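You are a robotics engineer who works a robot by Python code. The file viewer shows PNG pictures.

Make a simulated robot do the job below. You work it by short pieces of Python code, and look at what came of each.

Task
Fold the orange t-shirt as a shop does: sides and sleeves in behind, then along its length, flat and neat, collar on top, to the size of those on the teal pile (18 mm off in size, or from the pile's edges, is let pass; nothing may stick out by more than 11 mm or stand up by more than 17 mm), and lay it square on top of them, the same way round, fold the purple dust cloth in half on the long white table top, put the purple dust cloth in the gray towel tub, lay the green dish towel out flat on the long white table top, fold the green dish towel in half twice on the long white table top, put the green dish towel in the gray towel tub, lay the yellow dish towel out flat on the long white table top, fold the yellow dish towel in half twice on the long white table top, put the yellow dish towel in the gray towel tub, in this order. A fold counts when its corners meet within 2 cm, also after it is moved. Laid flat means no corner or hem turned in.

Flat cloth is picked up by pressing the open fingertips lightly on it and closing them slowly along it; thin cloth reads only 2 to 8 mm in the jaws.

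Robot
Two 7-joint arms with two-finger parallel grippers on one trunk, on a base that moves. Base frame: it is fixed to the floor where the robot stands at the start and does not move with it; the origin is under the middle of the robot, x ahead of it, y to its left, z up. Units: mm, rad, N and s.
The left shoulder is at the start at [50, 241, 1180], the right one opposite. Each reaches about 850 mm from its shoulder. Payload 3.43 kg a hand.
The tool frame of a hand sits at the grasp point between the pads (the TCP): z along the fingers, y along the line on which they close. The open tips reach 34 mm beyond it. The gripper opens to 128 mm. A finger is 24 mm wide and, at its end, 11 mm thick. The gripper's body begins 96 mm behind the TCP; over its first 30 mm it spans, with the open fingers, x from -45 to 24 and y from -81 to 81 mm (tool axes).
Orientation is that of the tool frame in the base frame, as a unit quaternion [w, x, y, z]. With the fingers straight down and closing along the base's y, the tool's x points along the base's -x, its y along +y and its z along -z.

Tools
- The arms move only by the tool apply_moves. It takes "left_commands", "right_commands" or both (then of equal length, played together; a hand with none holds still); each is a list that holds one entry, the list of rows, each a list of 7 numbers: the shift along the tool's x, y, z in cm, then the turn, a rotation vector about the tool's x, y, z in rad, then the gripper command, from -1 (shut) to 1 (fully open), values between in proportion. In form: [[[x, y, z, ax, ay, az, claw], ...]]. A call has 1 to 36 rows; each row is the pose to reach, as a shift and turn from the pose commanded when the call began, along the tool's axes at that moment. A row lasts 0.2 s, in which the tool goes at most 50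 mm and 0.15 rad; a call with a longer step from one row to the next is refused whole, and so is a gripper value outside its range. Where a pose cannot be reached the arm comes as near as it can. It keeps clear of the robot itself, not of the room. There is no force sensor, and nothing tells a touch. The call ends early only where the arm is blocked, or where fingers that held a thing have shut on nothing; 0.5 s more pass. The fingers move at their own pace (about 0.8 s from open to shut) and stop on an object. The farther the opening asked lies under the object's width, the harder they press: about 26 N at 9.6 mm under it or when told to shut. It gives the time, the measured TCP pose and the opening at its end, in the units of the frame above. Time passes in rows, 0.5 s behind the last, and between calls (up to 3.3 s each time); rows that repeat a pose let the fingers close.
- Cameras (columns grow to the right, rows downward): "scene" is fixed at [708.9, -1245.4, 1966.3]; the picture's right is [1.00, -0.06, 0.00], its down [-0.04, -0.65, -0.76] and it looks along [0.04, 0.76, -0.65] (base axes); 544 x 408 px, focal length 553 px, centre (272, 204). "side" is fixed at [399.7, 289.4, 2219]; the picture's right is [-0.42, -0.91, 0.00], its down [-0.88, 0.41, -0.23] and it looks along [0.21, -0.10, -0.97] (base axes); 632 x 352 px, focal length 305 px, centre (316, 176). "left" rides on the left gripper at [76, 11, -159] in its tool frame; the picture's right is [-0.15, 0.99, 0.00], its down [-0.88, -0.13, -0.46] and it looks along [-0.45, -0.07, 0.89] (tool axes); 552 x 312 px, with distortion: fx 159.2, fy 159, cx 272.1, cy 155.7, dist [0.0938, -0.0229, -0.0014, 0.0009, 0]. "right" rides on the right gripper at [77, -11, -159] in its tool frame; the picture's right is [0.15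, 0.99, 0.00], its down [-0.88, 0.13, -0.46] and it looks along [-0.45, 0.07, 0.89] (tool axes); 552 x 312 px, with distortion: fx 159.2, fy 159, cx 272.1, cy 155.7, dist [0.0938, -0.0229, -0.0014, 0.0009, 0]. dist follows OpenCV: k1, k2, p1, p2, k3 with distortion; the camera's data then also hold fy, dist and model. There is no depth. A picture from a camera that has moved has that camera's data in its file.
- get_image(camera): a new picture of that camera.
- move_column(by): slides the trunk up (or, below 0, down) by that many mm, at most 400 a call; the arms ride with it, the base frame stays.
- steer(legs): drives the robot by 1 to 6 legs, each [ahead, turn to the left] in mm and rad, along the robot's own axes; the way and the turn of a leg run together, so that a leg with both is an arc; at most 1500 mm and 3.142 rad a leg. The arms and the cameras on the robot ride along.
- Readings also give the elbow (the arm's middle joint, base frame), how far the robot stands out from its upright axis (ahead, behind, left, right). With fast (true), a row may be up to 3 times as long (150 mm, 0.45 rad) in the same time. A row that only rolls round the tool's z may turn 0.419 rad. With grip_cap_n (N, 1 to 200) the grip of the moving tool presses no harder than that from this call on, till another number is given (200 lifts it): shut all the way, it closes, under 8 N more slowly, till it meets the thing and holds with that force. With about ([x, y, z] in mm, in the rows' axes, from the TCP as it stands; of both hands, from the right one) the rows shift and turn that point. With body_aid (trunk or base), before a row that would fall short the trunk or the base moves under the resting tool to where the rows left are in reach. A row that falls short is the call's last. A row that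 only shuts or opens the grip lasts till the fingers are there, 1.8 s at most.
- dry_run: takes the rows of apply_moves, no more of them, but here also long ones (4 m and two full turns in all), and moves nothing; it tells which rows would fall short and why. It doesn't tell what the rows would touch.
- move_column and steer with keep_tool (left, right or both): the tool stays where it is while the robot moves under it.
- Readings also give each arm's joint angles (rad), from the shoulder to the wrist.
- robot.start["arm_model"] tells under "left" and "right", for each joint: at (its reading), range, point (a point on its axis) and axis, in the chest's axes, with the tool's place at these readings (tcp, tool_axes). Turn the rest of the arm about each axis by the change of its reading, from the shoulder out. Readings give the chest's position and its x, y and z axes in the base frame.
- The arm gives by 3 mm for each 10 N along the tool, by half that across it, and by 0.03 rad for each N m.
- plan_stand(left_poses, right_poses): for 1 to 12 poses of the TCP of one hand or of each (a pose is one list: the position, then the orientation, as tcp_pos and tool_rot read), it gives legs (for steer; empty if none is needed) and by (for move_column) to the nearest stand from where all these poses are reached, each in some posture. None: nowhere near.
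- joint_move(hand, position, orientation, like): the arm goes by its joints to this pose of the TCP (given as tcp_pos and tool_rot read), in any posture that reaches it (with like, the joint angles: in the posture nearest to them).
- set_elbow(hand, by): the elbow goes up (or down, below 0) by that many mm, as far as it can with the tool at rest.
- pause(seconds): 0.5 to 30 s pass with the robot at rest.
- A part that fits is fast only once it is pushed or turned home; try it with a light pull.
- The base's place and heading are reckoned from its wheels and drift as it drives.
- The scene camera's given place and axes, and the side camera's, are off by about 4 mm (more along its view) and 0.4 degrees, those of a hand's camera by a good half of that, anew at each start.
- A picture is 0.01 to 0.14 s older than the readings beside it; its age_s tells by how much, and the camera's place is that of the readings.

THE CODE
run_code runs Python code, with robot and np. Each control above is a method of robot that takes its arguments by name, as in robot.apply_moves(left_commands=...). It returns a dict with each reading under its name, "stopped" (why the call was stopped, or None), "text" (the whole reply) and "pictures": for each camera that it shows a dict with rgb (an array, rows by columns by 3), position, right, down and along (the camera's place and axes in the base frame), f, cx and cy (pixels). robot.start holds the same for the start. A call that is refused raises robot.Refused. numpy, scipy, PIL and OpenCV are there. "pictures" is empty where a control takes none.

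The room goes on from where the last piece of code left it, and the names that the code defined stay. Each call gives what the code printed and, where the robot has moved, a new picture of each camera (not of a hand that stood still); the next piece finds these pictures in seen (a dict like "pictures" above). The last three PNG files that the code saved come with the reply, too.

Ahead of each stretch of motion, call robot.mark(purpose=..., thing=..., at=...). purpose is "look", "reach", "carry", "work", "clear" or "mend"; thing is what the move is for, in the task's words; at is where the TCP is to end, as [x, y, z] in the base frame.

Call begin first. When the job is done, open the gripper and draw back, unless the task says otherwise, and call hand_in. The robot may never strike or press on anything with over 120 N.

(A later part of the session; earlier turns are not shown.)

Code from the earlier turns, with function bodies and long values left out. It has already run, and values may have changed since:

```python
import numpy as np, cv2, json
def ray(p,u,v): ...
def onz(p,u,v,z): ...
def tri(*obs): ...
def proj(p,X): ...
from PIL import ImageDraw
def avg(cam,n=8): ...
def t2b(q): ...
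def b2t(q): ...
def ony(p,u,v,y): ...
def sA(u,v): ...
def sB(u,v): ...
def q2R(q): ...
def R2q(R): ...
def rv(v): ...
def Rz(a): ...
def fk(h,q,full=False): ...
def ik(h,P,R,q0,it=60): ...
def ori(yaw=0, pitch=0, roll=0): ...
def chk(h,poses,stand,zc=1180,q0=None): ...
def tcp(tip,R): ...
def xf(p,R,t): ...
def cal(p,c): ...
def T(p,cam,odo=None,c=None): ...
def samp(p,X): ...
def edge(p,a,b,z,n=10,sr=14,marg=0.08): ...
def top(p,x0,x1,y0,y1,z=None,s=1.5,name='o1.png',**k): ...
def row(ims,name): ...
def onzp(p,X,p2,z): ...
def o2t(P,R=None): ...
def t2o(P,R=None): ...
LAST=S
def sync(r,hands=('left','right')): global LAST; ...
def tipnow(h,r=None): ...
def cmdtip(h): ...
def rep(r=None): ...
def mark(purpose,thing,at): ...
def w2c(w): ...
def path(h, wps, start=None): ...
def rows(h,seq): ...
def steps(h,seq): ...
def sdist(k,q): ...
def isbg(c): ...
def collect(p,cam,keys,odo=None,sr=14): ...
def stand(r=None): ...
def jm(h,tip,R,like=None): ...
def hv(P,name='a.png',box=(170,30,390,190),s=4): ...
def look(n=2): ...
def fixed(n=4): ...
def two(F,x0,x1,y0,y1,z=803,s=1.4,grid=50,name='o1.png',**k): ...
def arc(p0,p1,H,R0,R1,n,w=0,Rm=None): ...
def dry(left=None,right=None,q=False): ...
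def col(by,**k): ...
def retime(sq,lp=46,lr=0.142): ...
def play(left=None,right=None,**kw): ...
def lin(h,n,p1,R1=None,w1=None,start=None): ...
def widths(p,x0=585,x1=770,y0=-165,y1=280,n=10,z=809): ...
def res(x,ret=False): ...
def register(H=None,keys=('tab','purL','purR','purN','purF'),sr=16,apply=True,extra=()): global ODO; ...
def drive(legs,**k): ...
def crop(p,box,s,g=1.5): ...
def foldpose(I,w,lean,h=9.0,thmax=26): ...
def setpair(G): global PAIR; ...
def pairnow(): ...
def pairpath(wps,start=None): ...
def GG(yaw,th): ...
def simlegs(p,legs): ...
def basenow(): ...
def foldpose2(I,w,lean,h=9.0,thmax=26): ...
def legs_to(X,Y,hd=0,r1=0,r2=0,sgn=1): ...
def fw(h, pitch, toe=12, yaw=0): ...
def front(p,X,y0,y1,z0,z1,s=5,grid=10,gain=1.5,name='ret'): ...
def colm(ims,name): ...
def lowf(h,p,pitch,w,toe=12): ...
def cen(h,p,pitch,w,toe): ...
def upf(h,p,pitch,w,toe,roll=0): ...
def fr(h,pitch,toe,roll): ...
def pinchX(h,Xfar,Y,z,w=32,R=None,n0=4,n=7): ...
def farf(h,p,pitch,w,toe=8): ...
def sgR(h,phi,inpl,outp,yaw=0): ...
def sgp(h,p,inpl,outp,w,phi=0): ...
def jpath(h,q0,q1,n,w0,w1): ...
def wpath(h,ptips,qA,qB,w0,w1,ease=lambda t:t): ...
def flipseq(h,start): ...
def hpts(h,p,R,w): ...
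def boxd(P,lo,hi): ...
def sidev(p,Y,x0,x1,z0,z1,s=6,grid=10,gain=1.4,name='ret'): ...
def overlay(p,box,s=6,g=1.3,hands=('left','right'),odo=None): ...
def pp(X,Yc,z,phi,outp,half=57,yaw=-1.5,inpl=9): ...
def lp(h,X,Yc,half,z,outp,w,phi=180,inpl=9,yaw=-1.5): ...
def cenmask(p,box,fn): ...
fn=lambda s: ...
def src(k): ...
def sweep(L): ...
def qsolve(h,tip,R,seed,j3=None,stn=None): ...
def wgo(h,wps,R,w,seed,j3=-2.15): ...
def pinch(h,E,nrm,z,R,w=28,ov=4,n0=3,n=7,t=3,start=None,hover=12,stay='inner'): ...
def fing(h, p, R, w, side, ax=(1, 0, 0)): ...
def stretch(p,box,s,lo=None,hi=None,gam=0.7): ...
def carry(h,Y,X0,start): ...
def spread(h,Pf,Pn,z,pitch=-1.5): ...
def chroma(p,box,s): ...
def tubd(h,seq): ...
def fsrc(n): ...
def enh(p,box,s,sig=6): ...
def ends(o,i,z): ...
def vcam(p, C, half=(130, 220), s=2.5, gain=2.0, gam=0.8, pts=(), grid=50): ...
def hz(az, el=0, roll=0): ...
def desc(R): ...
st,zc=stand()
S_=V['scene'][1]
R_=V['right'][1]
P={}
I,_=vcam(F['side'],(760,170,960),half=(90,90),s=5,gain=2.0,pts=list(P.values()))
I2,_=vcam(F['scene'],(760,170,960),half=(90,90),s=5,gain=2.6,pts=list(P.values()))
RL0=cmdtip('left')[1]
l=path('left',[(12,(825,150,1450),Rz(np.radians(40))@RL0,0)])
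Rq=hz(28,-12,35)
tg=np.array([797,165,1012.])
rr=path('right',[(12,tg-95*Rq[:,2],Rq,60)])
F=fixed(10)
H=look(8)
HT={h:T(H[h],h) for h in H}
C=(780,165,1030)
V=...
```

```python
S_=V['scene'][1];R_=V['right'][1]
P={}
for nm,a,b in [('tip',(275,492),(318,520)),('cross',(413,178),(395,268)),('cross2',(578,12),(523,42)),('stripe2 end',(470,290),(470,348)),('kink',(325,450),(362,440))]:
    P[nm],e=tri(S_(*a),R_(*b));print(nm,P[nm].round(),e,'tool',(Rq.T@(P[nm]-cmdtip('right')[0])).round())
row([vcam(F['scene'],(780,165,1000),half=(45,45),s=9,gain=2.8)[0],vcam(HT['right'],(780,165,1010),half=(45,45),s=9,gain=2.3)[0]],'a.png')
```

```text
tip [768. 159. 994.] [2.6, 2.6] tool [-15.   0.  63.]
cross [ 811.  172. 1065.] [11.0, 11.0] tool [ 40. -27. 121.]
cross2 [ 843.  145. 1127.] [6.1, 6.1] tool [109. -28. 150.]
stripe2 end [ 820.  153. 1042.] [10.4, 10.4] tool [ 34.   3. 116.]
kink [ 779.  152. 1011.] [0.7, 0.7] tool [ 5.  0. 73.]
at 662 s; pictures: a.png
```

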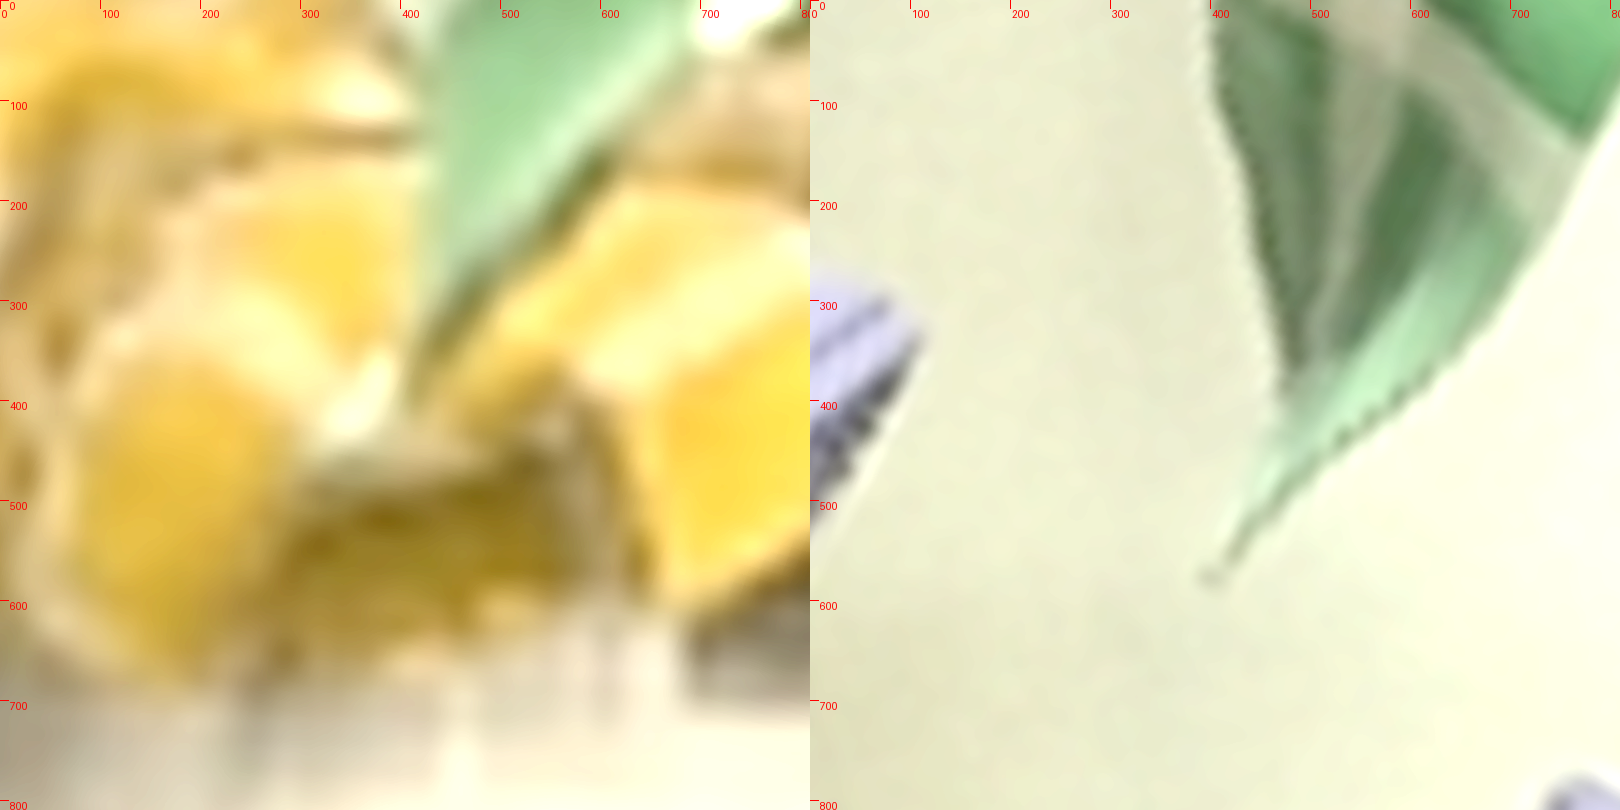

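```python
F=fixed(10);H=look(8);HT={h:T(H[h],h) for h in H};print(H['right']['sd'])
C=(780,165,1030)
V={k:vcam(p,C,half=(70,80),s=6,gain=g) for k,p,g in(('right',HT['right'],2.3),('scene',F['scene'],2.6))}
row([V[k][0] for k in V],'a.png')
```

```text
4.554582765266432
at 662 s; pictures: a.png
```

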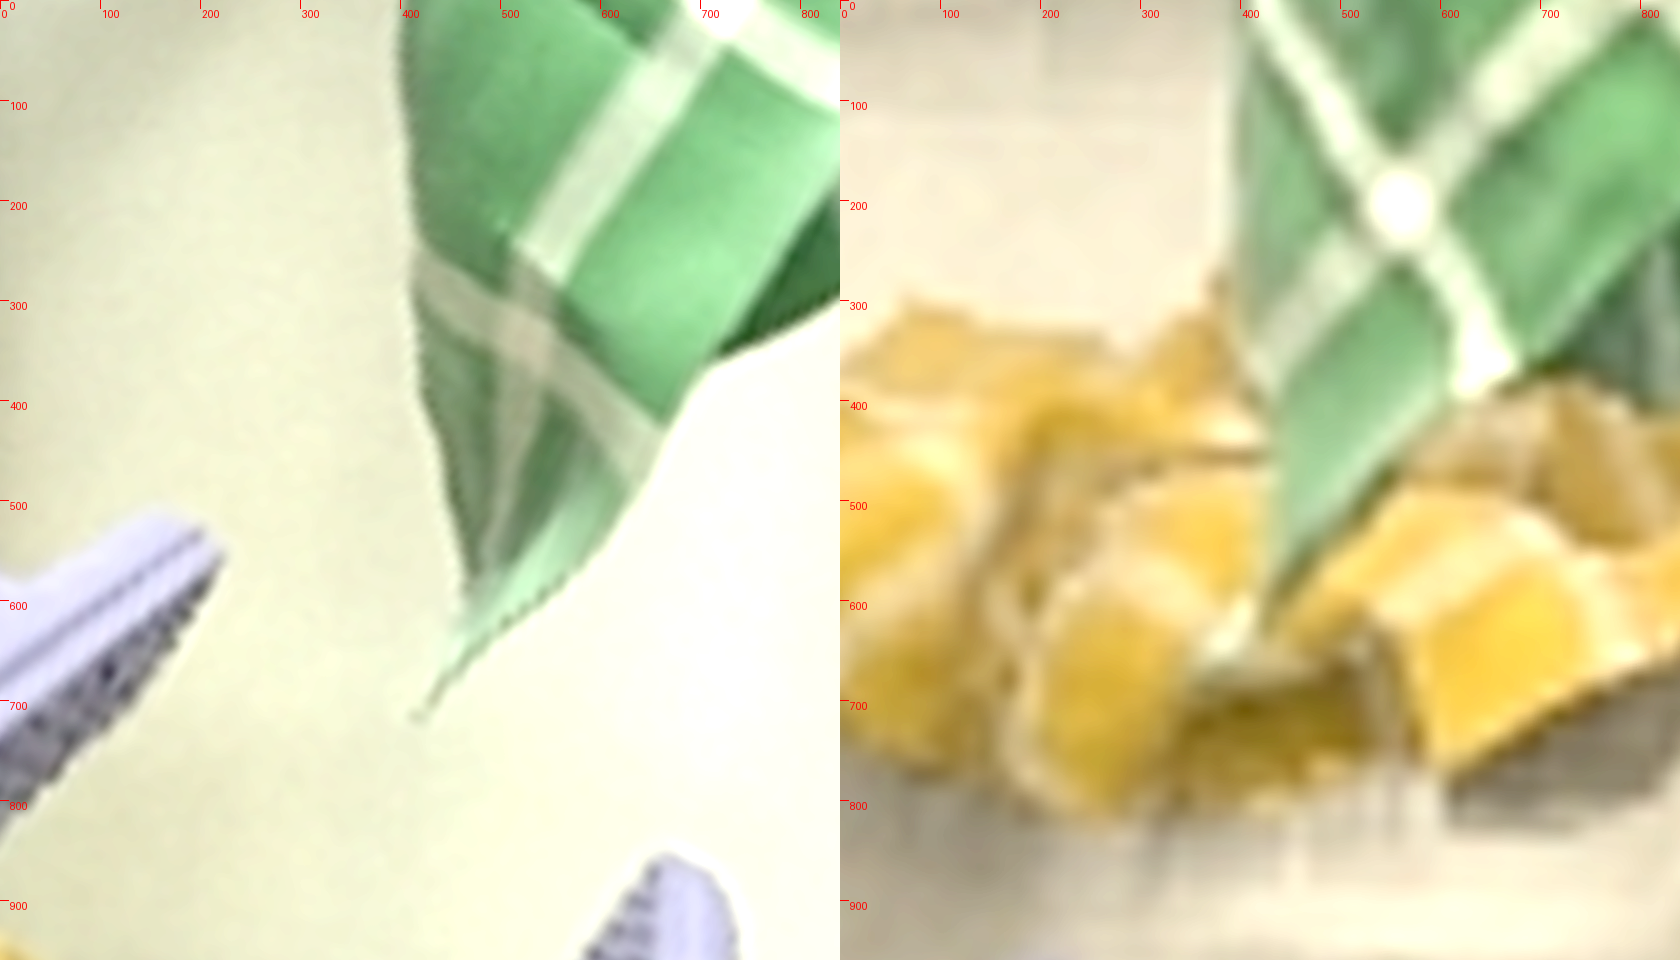

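```python
def epi(Va,pts,pb,C,half,s,gain,ds=np.arange(200,400,20)):
    Q=[]
    for x,y in pts:
        o,d=ray(*Va(x,y));Q.append([o+d*t for t in ds])
    I,px=vcam(pb,C,half=half,s=s,gain=gain);dr=ImageDraw.Draw(I,'RGBA')
    o=np.array(pb['position'],float);C=np.array(C,float);a=(C-o)/np.linalg.norm(C-o)
    up=np.array([0,0,1.]) if abs(a[2])<0.93 else np.array([1.,0,0]);r=np.cross(a,up);r/=np.linalg.norm(r);d=np.cross(a,r)
    for i,q in enumerate(Q):
        w=np.array(q)-o;w=o+w*np.linalg.norm(C-o)/(w@a)[:,None]-C;xy=np.c_[(w@r+half[0])*s,(w@d+half[1])*s]
        cl=[(255,0,255),(0,0,255),(255,0,0),(0,200,255),(0,0,0),(255,128,0)][i%6]
        dr.line([tuple(v) for v in xy],fill=cl+(160,))
        for t,v in zip(ds,xy): dr.ellipse([v[0]-2,v[1]-2,v[0]+2,v[1]+2],fill=cl);dr.text((v[0]+3,v[1]+2),str(t),fill=cl)
    return I,px
I,S_=epi(V['right'][1],[(415,718),(525,345),(650,455),(720,10),(480,590)],F['scene'],(790,165,1050),(90,100),5.5,2.6)
I.save('a.png')
```

```text
at 662 s; pictures: a.png
```

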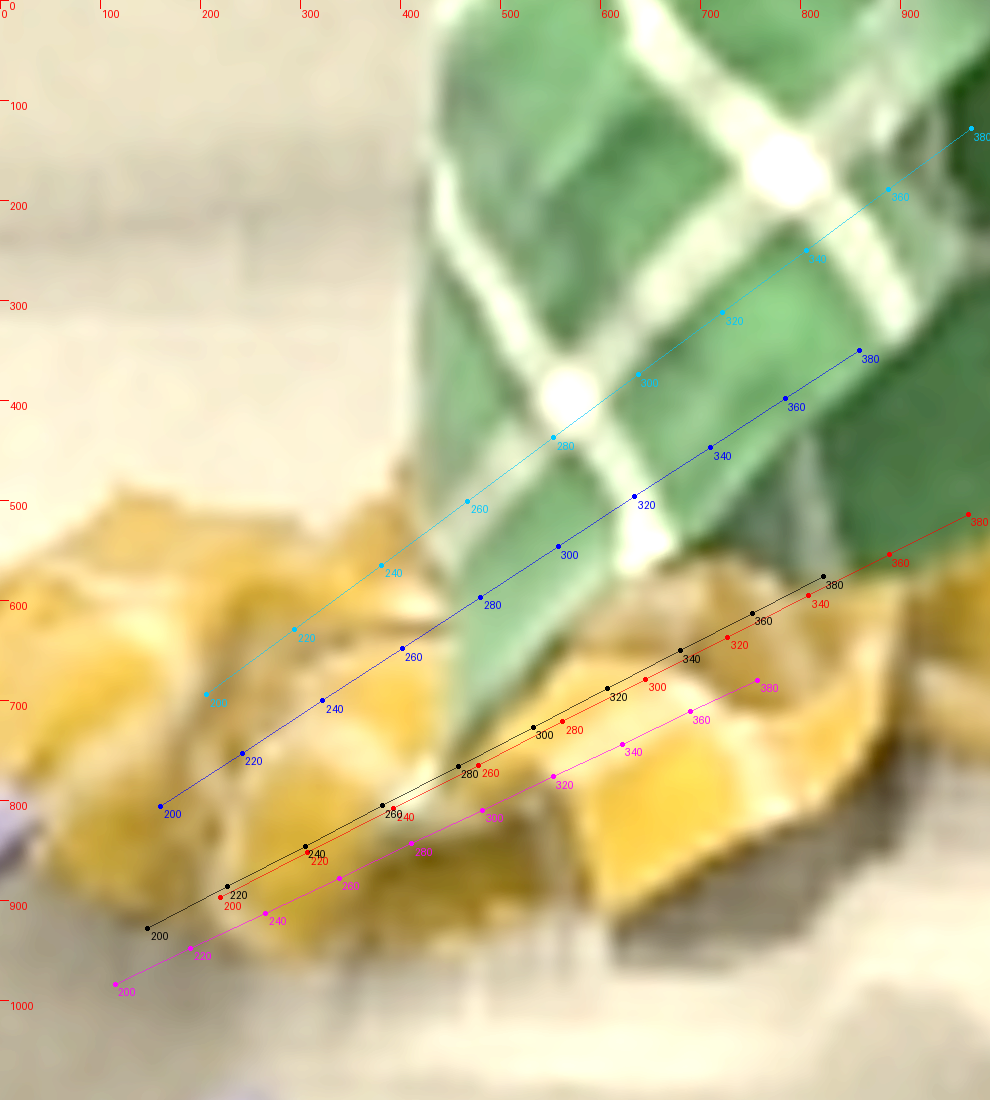

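```python
def at(Va,x,y,t): o,d=ray(*Va(x,y));return o+d*t
R_=V['right'][1];p0=cmdtip('right')[0]
for nm,a in [('tip',(415,718,274)),('hem mid',(560,580,258)),('hem stripe',(650,455,255)),('cross',(525,345,274)),('cross2',(720,10,286)),('short stripe',(480,590,300))]:
    P[nm]=at(R_,*a);print(nm,P[nm].round(),'tool',(Rq.T@(P[nm]-p0)).round(),round(np.linalg.norm(P[nm]-P['tip'])))
```

```text
tip [769. 158. 992.] tool [-15.   2.  63.] 0
hem mid [ 769.  131. 1014.] tool [18.  8. 56.] 35
hem stripe [ 773.  118. 1033.] tool [41.  8. 57.] 57
cross [ 778.  143. 1051.] tool [ 42. -16.  77.] 62
cross2 [ 795.  117. 1104.] tool [102. -21.  90.] 122
short stripe [ 797.  165. 1011.] tool [-0.  1. 95.] 35
at 662 s; pictures: none, as the robot has not moved
```

```python
tg=p0+Rq@np.array([3,3,86.])
rr=path('right',[(6,tg,Rq,44)]);rr+=lin('right',2,tg,Rq,0,start=rr[-1])+[(tg,Rq,0)]*2
mark('reach','green dish towel corner',tg-34*Rq[:,2])
play(None,rr)
H=look(8);F=fixed(8);HT={h:T(H[h],h) for h in H}
row([stretch(H['right'],(200,40,350,190),5.5,3,140),vcam(F['scene'],tg,half=(80,80),s=5,gain=2.6)[0]],'a.png')
```

```text
t 664.5 stopped None | base [175. 152.] -0.9 chest z 1214.5
  left tip [ 825.3  149.5 1449.7] err [ 0.3 -0.5 -0.3] w 3.1 q [ 2.57  0.17 -1.97  1.23  1.6  -0.98  0.73] elb [ 403.  423. 1470.]
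  right tip [ 791.6  156.8 1011.3] err [ 0.6 -0.3  0.4] w 1.9 q [ 1.08  0.49 -1.8   1.64 -1.08 -0.99 -0.31] elb [ 466. -224. 1078.]
at 665 s; pictures: scene, right, side, a.png
```

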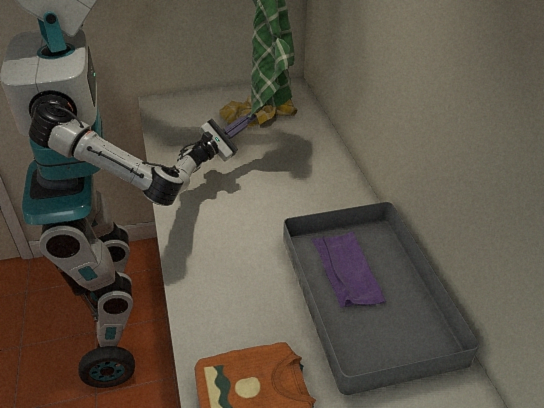

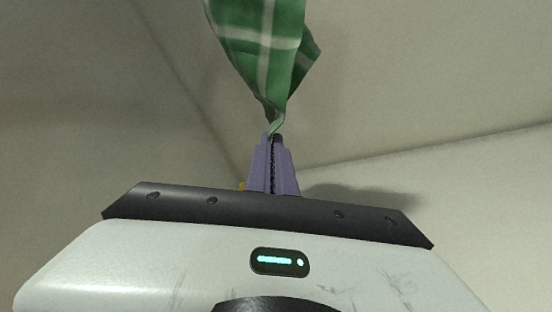

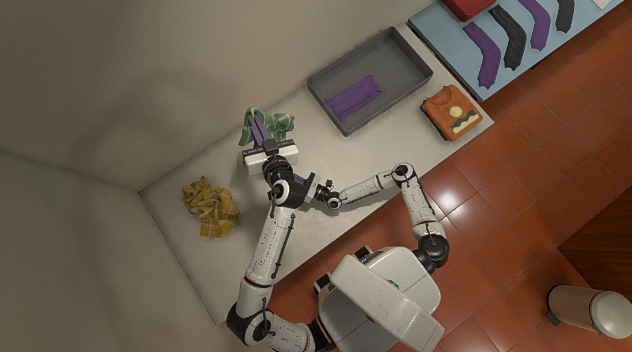

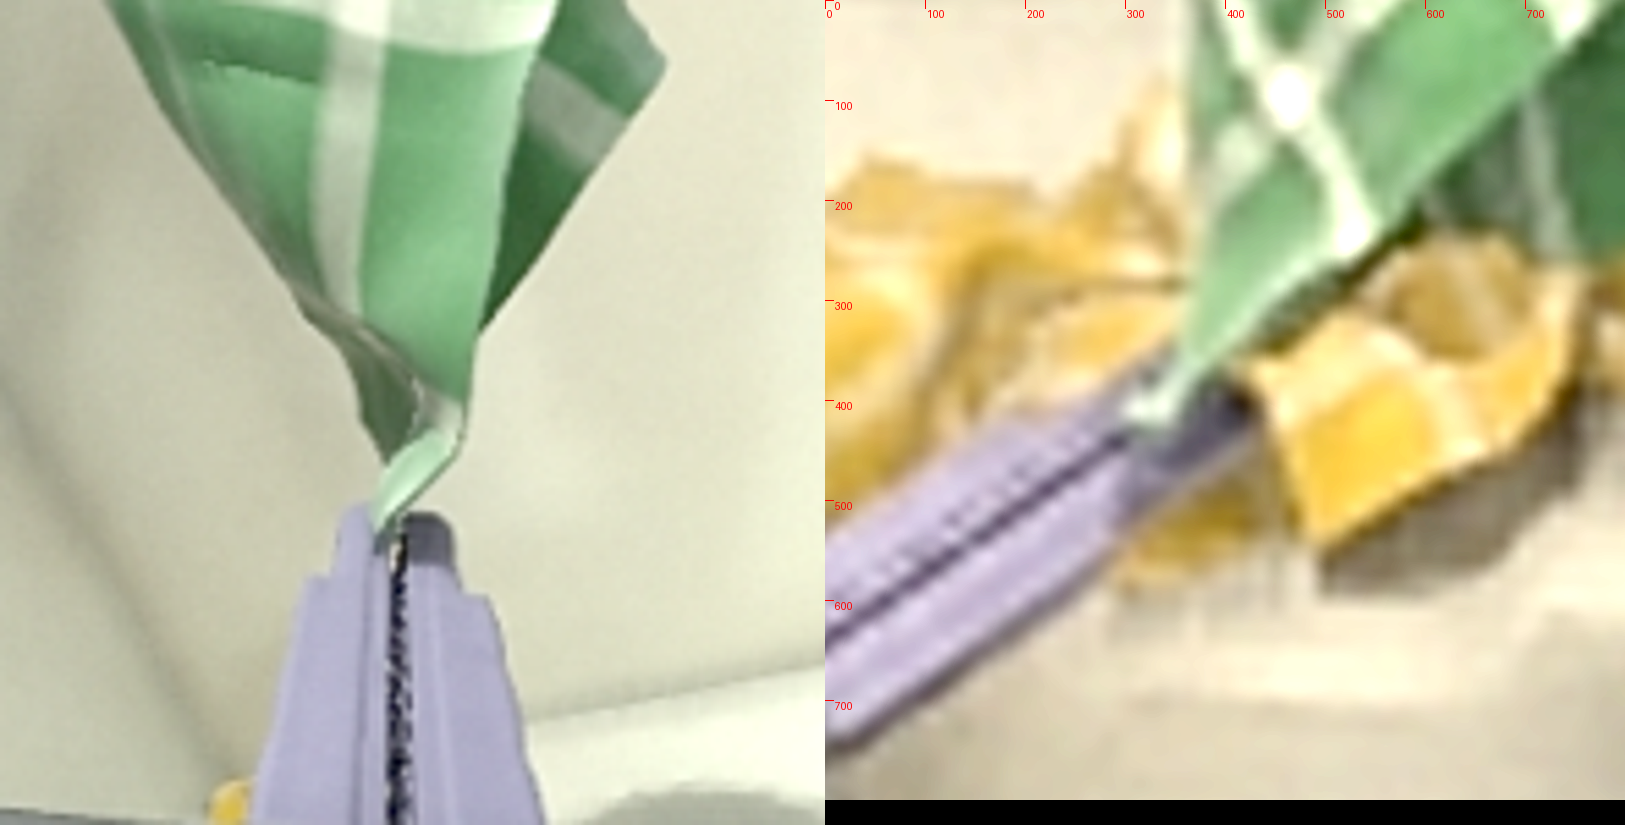

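```python
Rr1=hz(25,35,-110)
rr=wgo('right',[(7,(790,20,1130)),(10,(790,40,1420))],Rr1,0,[2.4,0.3,-1.9,1.3,-1.4,1.0,-1.5],j3=-1.8)
RLv=hz(-35,35,-90)
l=path('left',[(7,(800,300,1330),hz(-28,25,-135),0),(6,(770,320,1170),hz(-35,30,-105),0)])
l+=path('left',[(1,None,None,60),(2,(750,335,1150),None,60),(6,(690,270,1000),RLv,60)],start=l[-1])
rr+= [rr[-1]]*(len(l)-len(rr))
print([round(np.linalg.norm(a[0]-b[0])) for a,b in zip(l,rr)])
from scipy.spatial.distance import cdist
print([round(cdist(hpts('left',*a),hpts('right',*b)).min()) for a,b in zip(l,rr)])
st,zc=stand()
_=chk('left',[(tcp(*x[:2]),x[1]) for x in l[1::2]],st,zc,LAST['left_joint angles'])
_=chk('right',[(tcp(*x[:2]),x[1]) for x in rr[1:18:2]],st,zc,LAST['right_joint angles'])
dry(l,rr)
```

```text
right target q [ 2.48  0.52 -1.8   1.26 -1.2   1.12 -1.56] 0.0
[432, 413, 390, 373, 363, 357, 344, 321, 300, 290, 297, 315, 333, 349, 373, 398, 414, 429, 448, 468, 483, 489]
[342, 338, 333, 335, 337, 333, 319, 296, 275, 267, 274, 289, 306, 306, 325, 343, 351, 356, 362, 372, 381, 386]
left [ 791.  184. 1447.] err 0.0 0.0 q [ 2.58  0.3  -1.99  1.37  1.57 -0.92  0.66] elb [ 397.  462. 1465.]
left [ 784.  245. 1410.] err 0.0 0.0 q [ 2.56  0.56 -2.01  1.59  1.55 -0.8   0.38] elb [ 386.  538. 1438.]
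left [ 776.  301. 1366.] err 0.0 0.0 q [ 2.51  0.8  -2.02  1.71  1.65 -0.72 -0.09] elb [ 373.  599. 1394.]
left [ 768.  321. 1318.] err 0.0 0.0 q [ 2.45  0.93 -2.03  1.79  1.68 -0.67 -0.41] elb [ 367.  626. 1363.]
left [ 757.  331. 1250.] err 0.0 0.0 q [ 2.37  1.03 -2.08  1.91  1.62 -0.59 -0.69] elb [ 360.  646. 1332.]
left [ 747.  336. 1196.] err 0.0 0.0 q [ 2.3   1.09 -2.13  1.98  1.56 -0.53 -0.89] elb [ 357.  656. 1312.]
left [ 746.  337. 1187.] err 0.0 0.0 q [ 2.29  1.1  -2.14  1.98  1.55 -0.52 -0.91] elb [ 357.  657. 1309.]
left [ 726.  352. 1167.] err 0.0 0.0 q [ 2.3   1.2  -2.17  2.07  1.49 -0.52 -0.91] elb [ 336.  671. 1291.]
left [ 702.  335. 1117.] err 0.0 0.0 q [ 2.23  1.21 -2.22  2.19  1.17 -0.48 -0.71] elb [ 339.  673. 1281.]
left [ 678.  303. 1052.] err 0.0 0.0 q [ 2.01  1.14 -2.19  2.28  0.71 -0.53 -0.43] elb [ 368.  663. 1266.]
left [ 667.  286. 1020.] err 0.0 0.0 q [ 1.89  1.08 -2.17  2.3   0.52 -0.59 -0.34] elb [ 388.  654. 1254.]
right [ 763.  112. 1021.] err 0.0 0.0 q [ 1.19  0.64 -1.85  1.75 -1.07 -0.86 -0.38] elb [ 459. -264. 1113.]
right [ 763.   54. 1060.] err 0.0 0.0 q [ 1.38  0.86 -1.91  1.87 -1.09 -0.65 -0.5 ] elb [ 428. -318. 1167.]
right [ 764.    6. 1108.] err 0.0 0.0 q [ 1.6   1.04 -1.95  1.93 -1.15 -0.38 -0.63] elb [ 390. -352. 1212.]
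right [ 766.   -3. 1159.] err 0.1 0.0 q [ 1.72  1.1  -1.83  1.91 -1.29 -0.03 -0.72] elb [ 374. -362. 1232.]
right [ 767.    0. 1232.] err 0.0 0.0 q [ 1.83  1.07 -1.67  1.83 -1.25  0.34 -1.01] elb [ 379. -356. 1256.]
right [ 767.    8. 1314.] err 0.0 0.0 q [ 2.04  0.94 -1.61  1.7  -1.28  0.67 -1.2 ] elb [ 395. -333. 1304.]
right [ 766.   18. 1386.] err 0.0 0.0 q [ 2.22  0.76 -1.58  1.52 -1.32  0.95 -1.36] elb [ 407. -294. 1358.]
right [ 765.   26. 1432.] err 0.0 0.0 q [ 2.34  0.59 -1.59  1.33 -1.35  1.15 -1.48] elb [ 412. -251. 1400.]
right [ 765.   28. 1440.] err 0.0 0.0 q [ 2.37  0.53 -1.61  1.26 -1.35  1.22 -1.53] elb [ 413. -235. 1412.]
left steps (np.float64(39.3), 0.134) right steps (np.float64(41.2), 0.208) every row is in reach
at 665 s; pictures: scene, side
```

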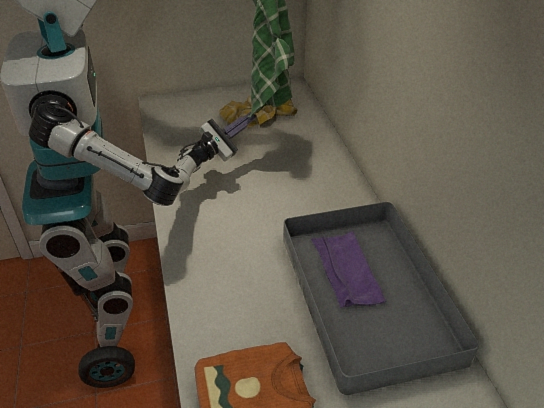

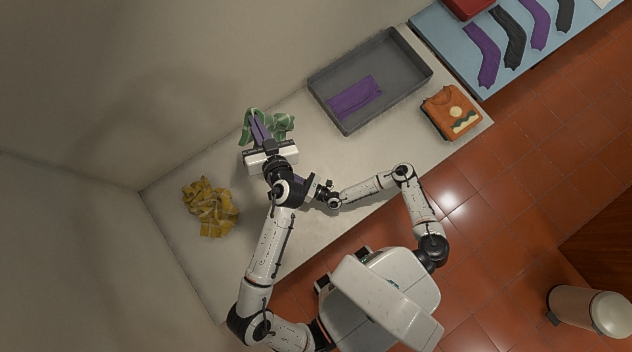

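```python
rr=wgo('right',[(7,(790,5,1130)),(10,(790,20,1430))],Rr1,0,[2.4,0.3,-1.9,1.3,-1.4,1.0,-1.5],j3=-1.8)
l=path('left',[(7,(800,280,1330),hz(-28,25,-135),0),(6,(770,295,1170),hz(-35,32,-105),0)])
l+=path('left',[(1,None,None,60),(2,(752,305,1150),None,60),(6,(690,245,1000),RLv,60)],start=l[-1])
assert dry(l,rr)
mark('carry','green dish towel',(765,10,1450))
play(l,rr)
```

```text
right target q [ 2.49  0.54 -1.8   1.22 -1.17  1.15 -1.62] 0.0
left steps (np.float64(39.3), 0.134) right steps (np.float64(42.5), 0.208) every row is in reach
t 671.1 stopped None | base [175. 152.] -0.9 chest z 1213.2
  left tip [690.  244.6 999.9] err [ 0.  -0.4 -0.1] w 59.8 q [ 1.83  1.   -2.1   2.29  0.49 -0.66 -0.27] elb [ 410.  640. 1251.]
  right tip [ 790.4   19.7 1430. ] err [ 0.4 -0.3  0. ] w 1.9 q [ 2.27  0.55 -1.41  1.22 -1.47  1.33 -1.57] elb [ 427. -239. 1393.]
at 671 s; pictures: scene, right, left, side
```

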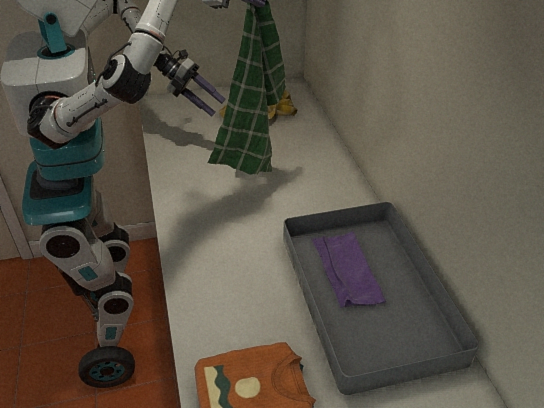

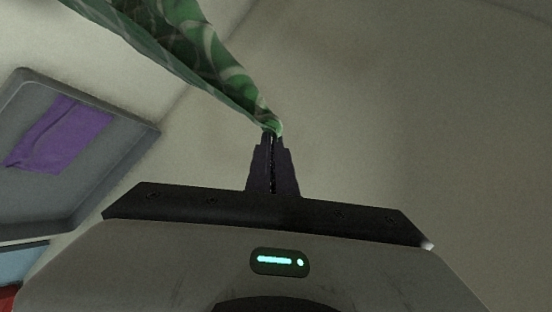

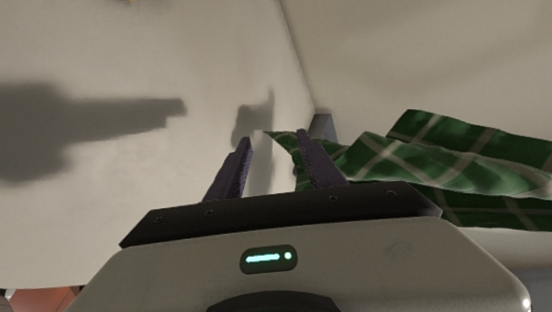

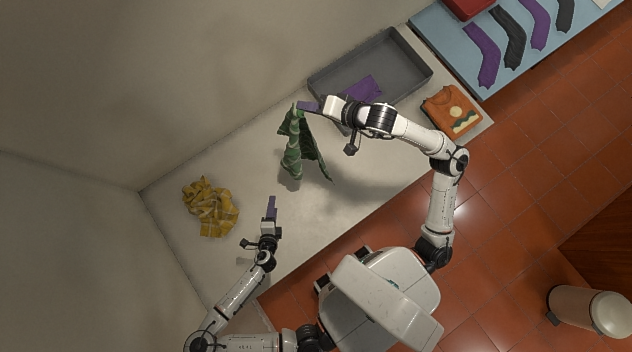

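```python
H=look(12);F=fixed(16);HT={h:T(H[h],h) for h in H}
C=(800,30,1120)
V={k:vcam(p,C,half=(125,270),s=2.2,gain=g) for k,p,g in(('scene',F['scene'],2.3),('left',HT['left'],2.6))}
V['side']=vcam(F['side'],(800,30,1100),half=(140,160),s=2.6,gain=2.0)
row([V[k][0] for k in V],'a.png')
```

```text
at 681 s; pictures: a.png
```

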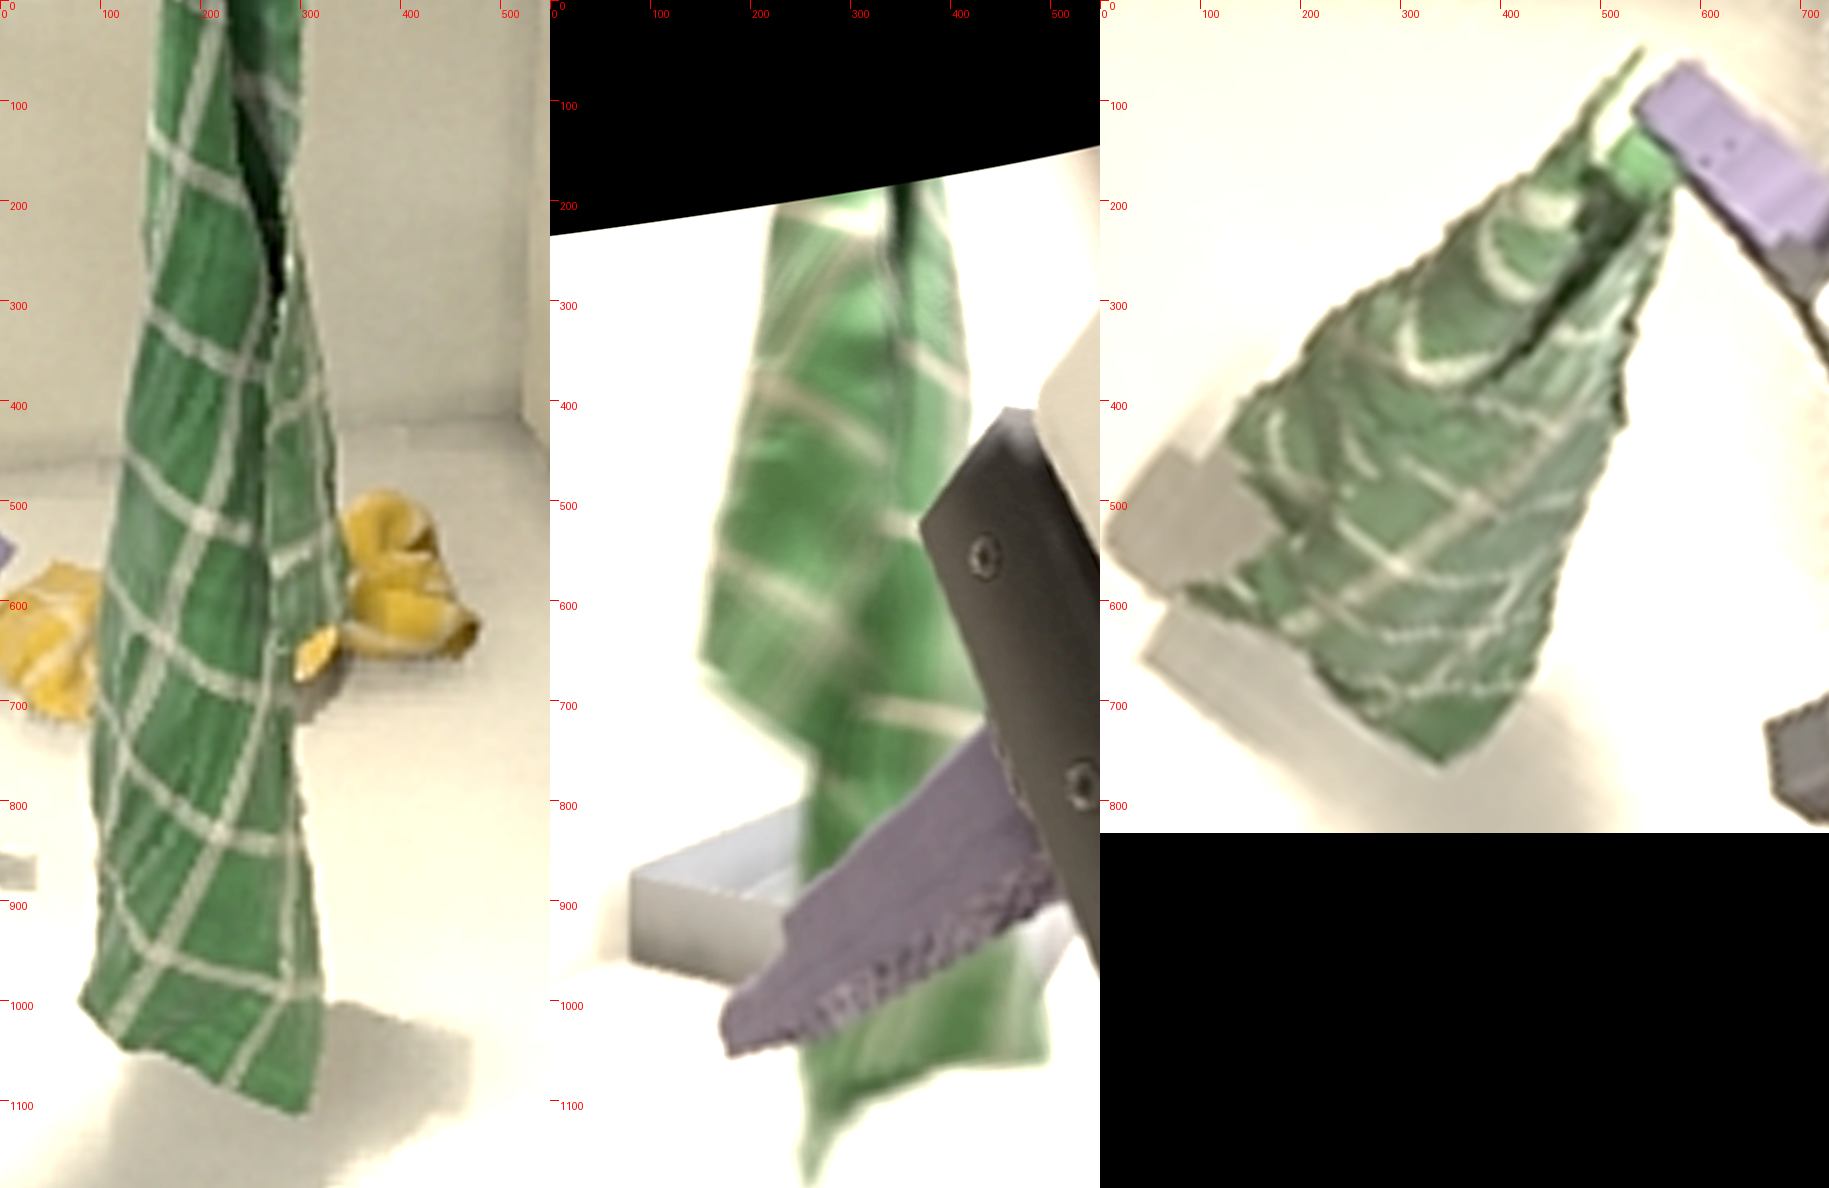

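```python
H=look(3);F=fixed(4);HT={h:T(H[h],h) for h in H};print(H['left']['sd'],F['scene'].get('sd'))
C=(800,20,1120)
V={k:vcam(p,C,half=(135,280),s=2.1,gain=g) for k,p,g in(('scene',F['scene'],2.3),('left',HT['left'],2.4))}
V['side']=vcam(F['side'],(800,0,1100),half=(140,160),s=2.6,gain=2.0)
row([V[k][0] for k in V],'a.png')
stretch(H['right'],(60,0,340,170),5,3,120).save('b.png')
```

```text
2.787442585058957 1.944735181422086
at 681 s; pictures: a.png, b.png
```

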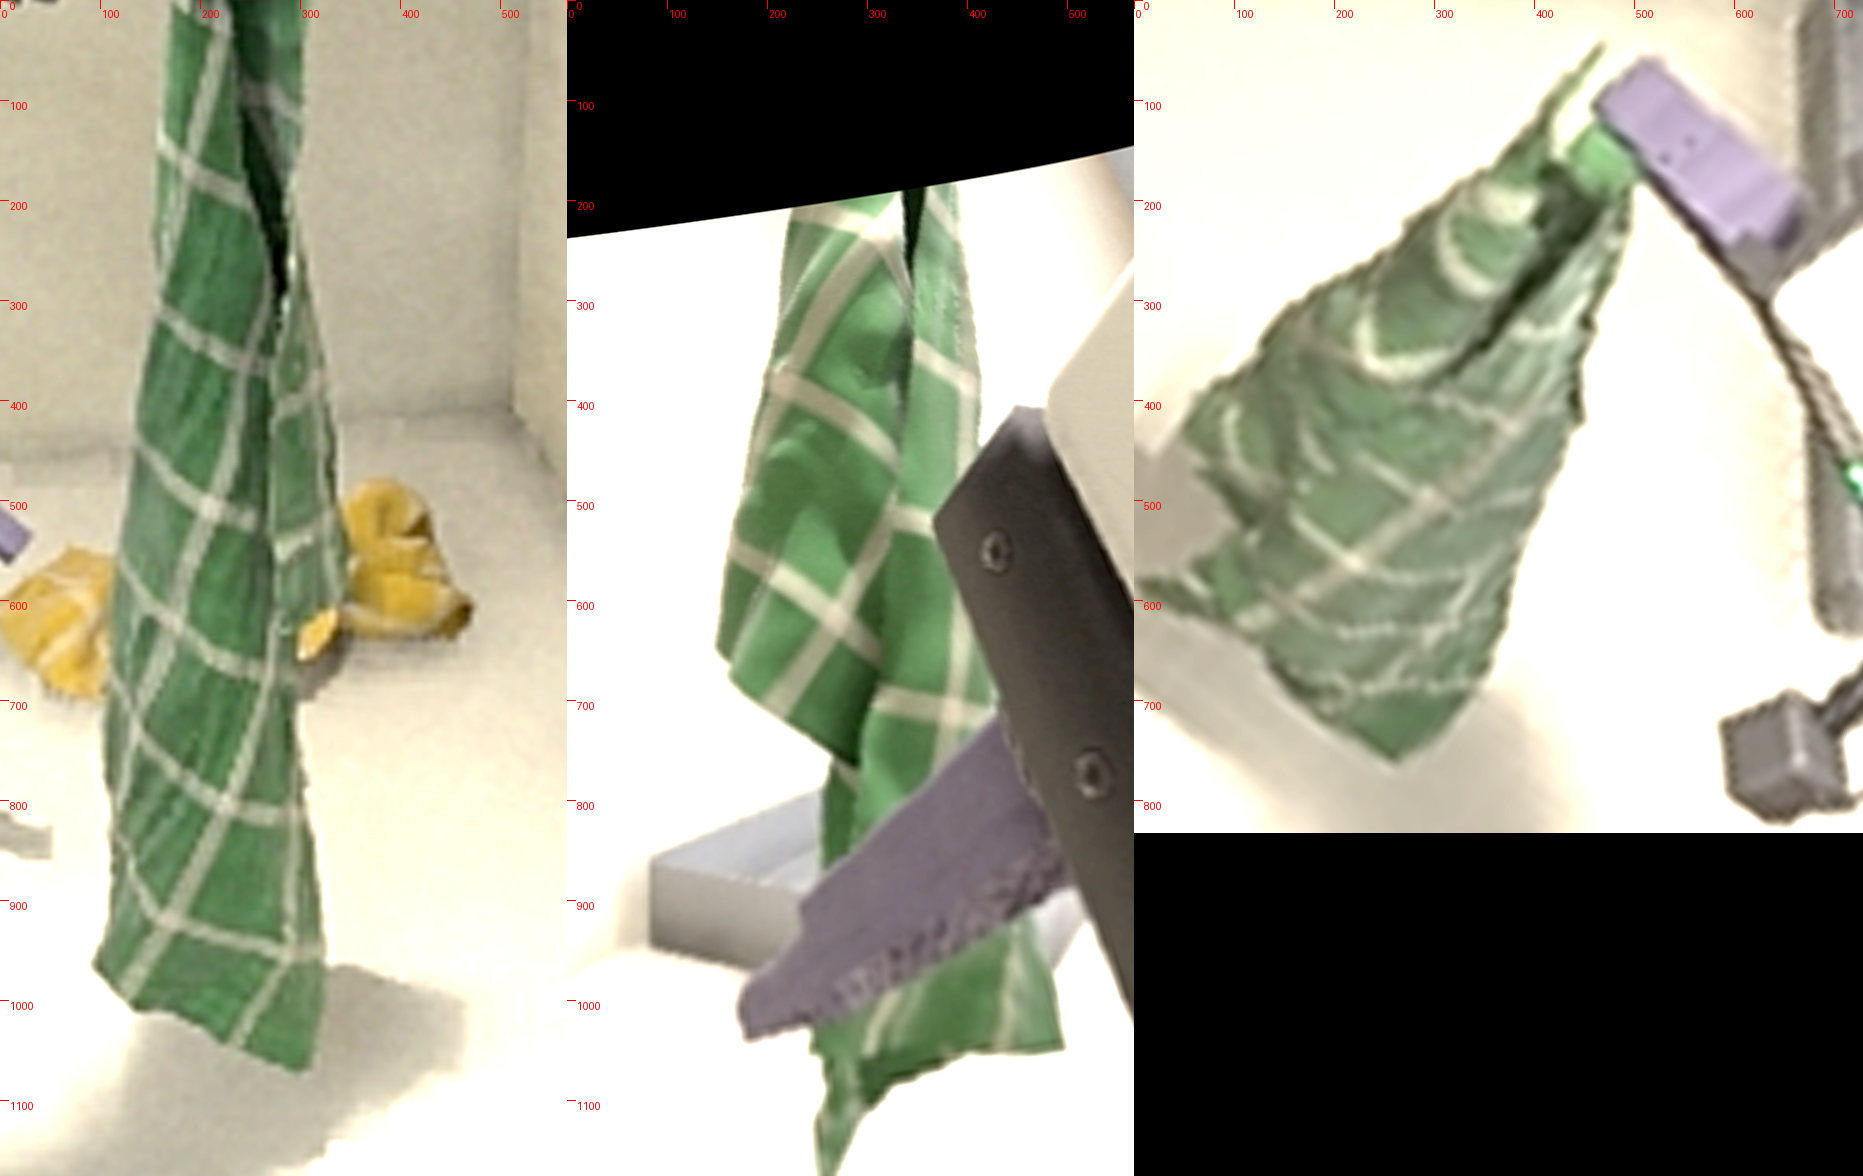

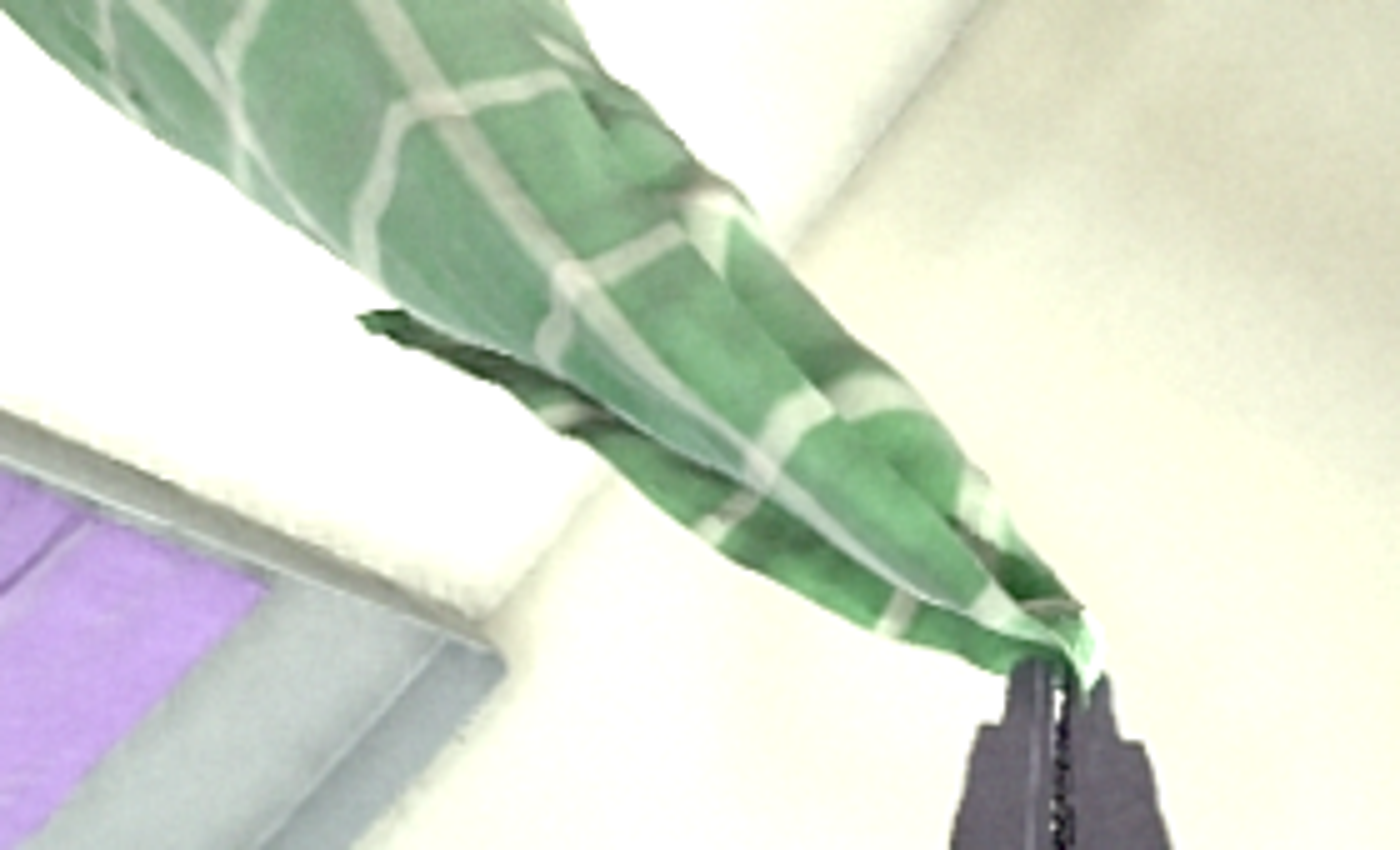

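```python
S_=V['scene'][1];L_=V['left'][1];D_=V['side'][1]
P={}
P['B'],e=tri(S_(307,1072),L_(496,1048),D_(261,765));print(P['B'].round(),e)
P['s1'],e=tri(S_(235,1042),L_(437,1050));print(P['s1'].round(),e)
P['s2'],e=tri(S_(128,1003),L_(300,1055));print(P['s2'].round(),e)
P['l1'],e=tri(S_(324,952),D_(343,685));print(P['l1'].round(),e)
P['c1'],e=tri(S_(292,948),D_(225,700));print(P['c1'].round(),e)
print('hem len',np.linalg.norm(P['B']-cmdtip('right')[0]))
row([vcam(p,P['B']+[0,30,30],half=(70,70),s=4.3,gain=g,pts=list(P.values()))[0] for p,g in((F['scene'],2.3),(HT['left'],2.4),(F['side'],2))],'a.png')
```

```text
[739. -27. 880.] [59.9, 32.0, 44.9]
[752. -36. 892.] [10.8, 10.8]
[751.  33. 896.] [34.9, 34.9]
[771. -27. 931.] [38.5, 38.5]
[768.  20. 900.] [37.1, 37.1]
hem len 554.2810171296796
at 681 s; pictures: a.png
```

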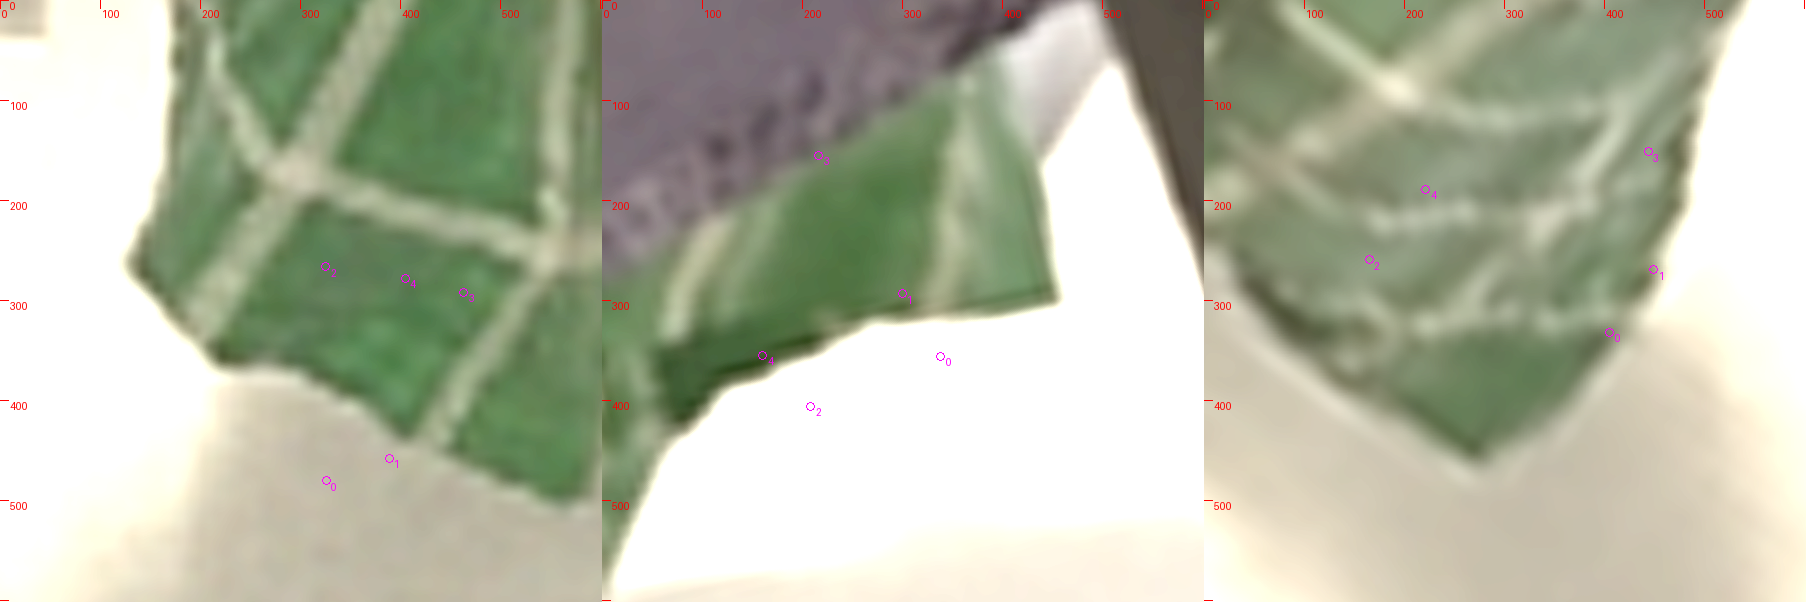

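```python
print([np.round(x) for x in tri(L_(496,1048),D_(261,765))])
I,S2=epi(L_,[(496,1048),(437,1050),(262,1176),(300,1055),(152,655),(165,680)],F['scene'],(790,0,1000),(150,170),3.2,2.3,ds=np.arange(360,640,30))
I2,D2=epi(L_,[(496,1048),(437,1050),(262,1176),(300,1055),(152,655),(165,680)],F['side'],(790,0,1000),(150,170),3.2,2.0,ds=np.arange(360,640,30))
row([I,I2],'a.png')
```

```text
[array([699.,  11., 920.]), array([2., 2.])]
at 681 s; pictures: a.png
```

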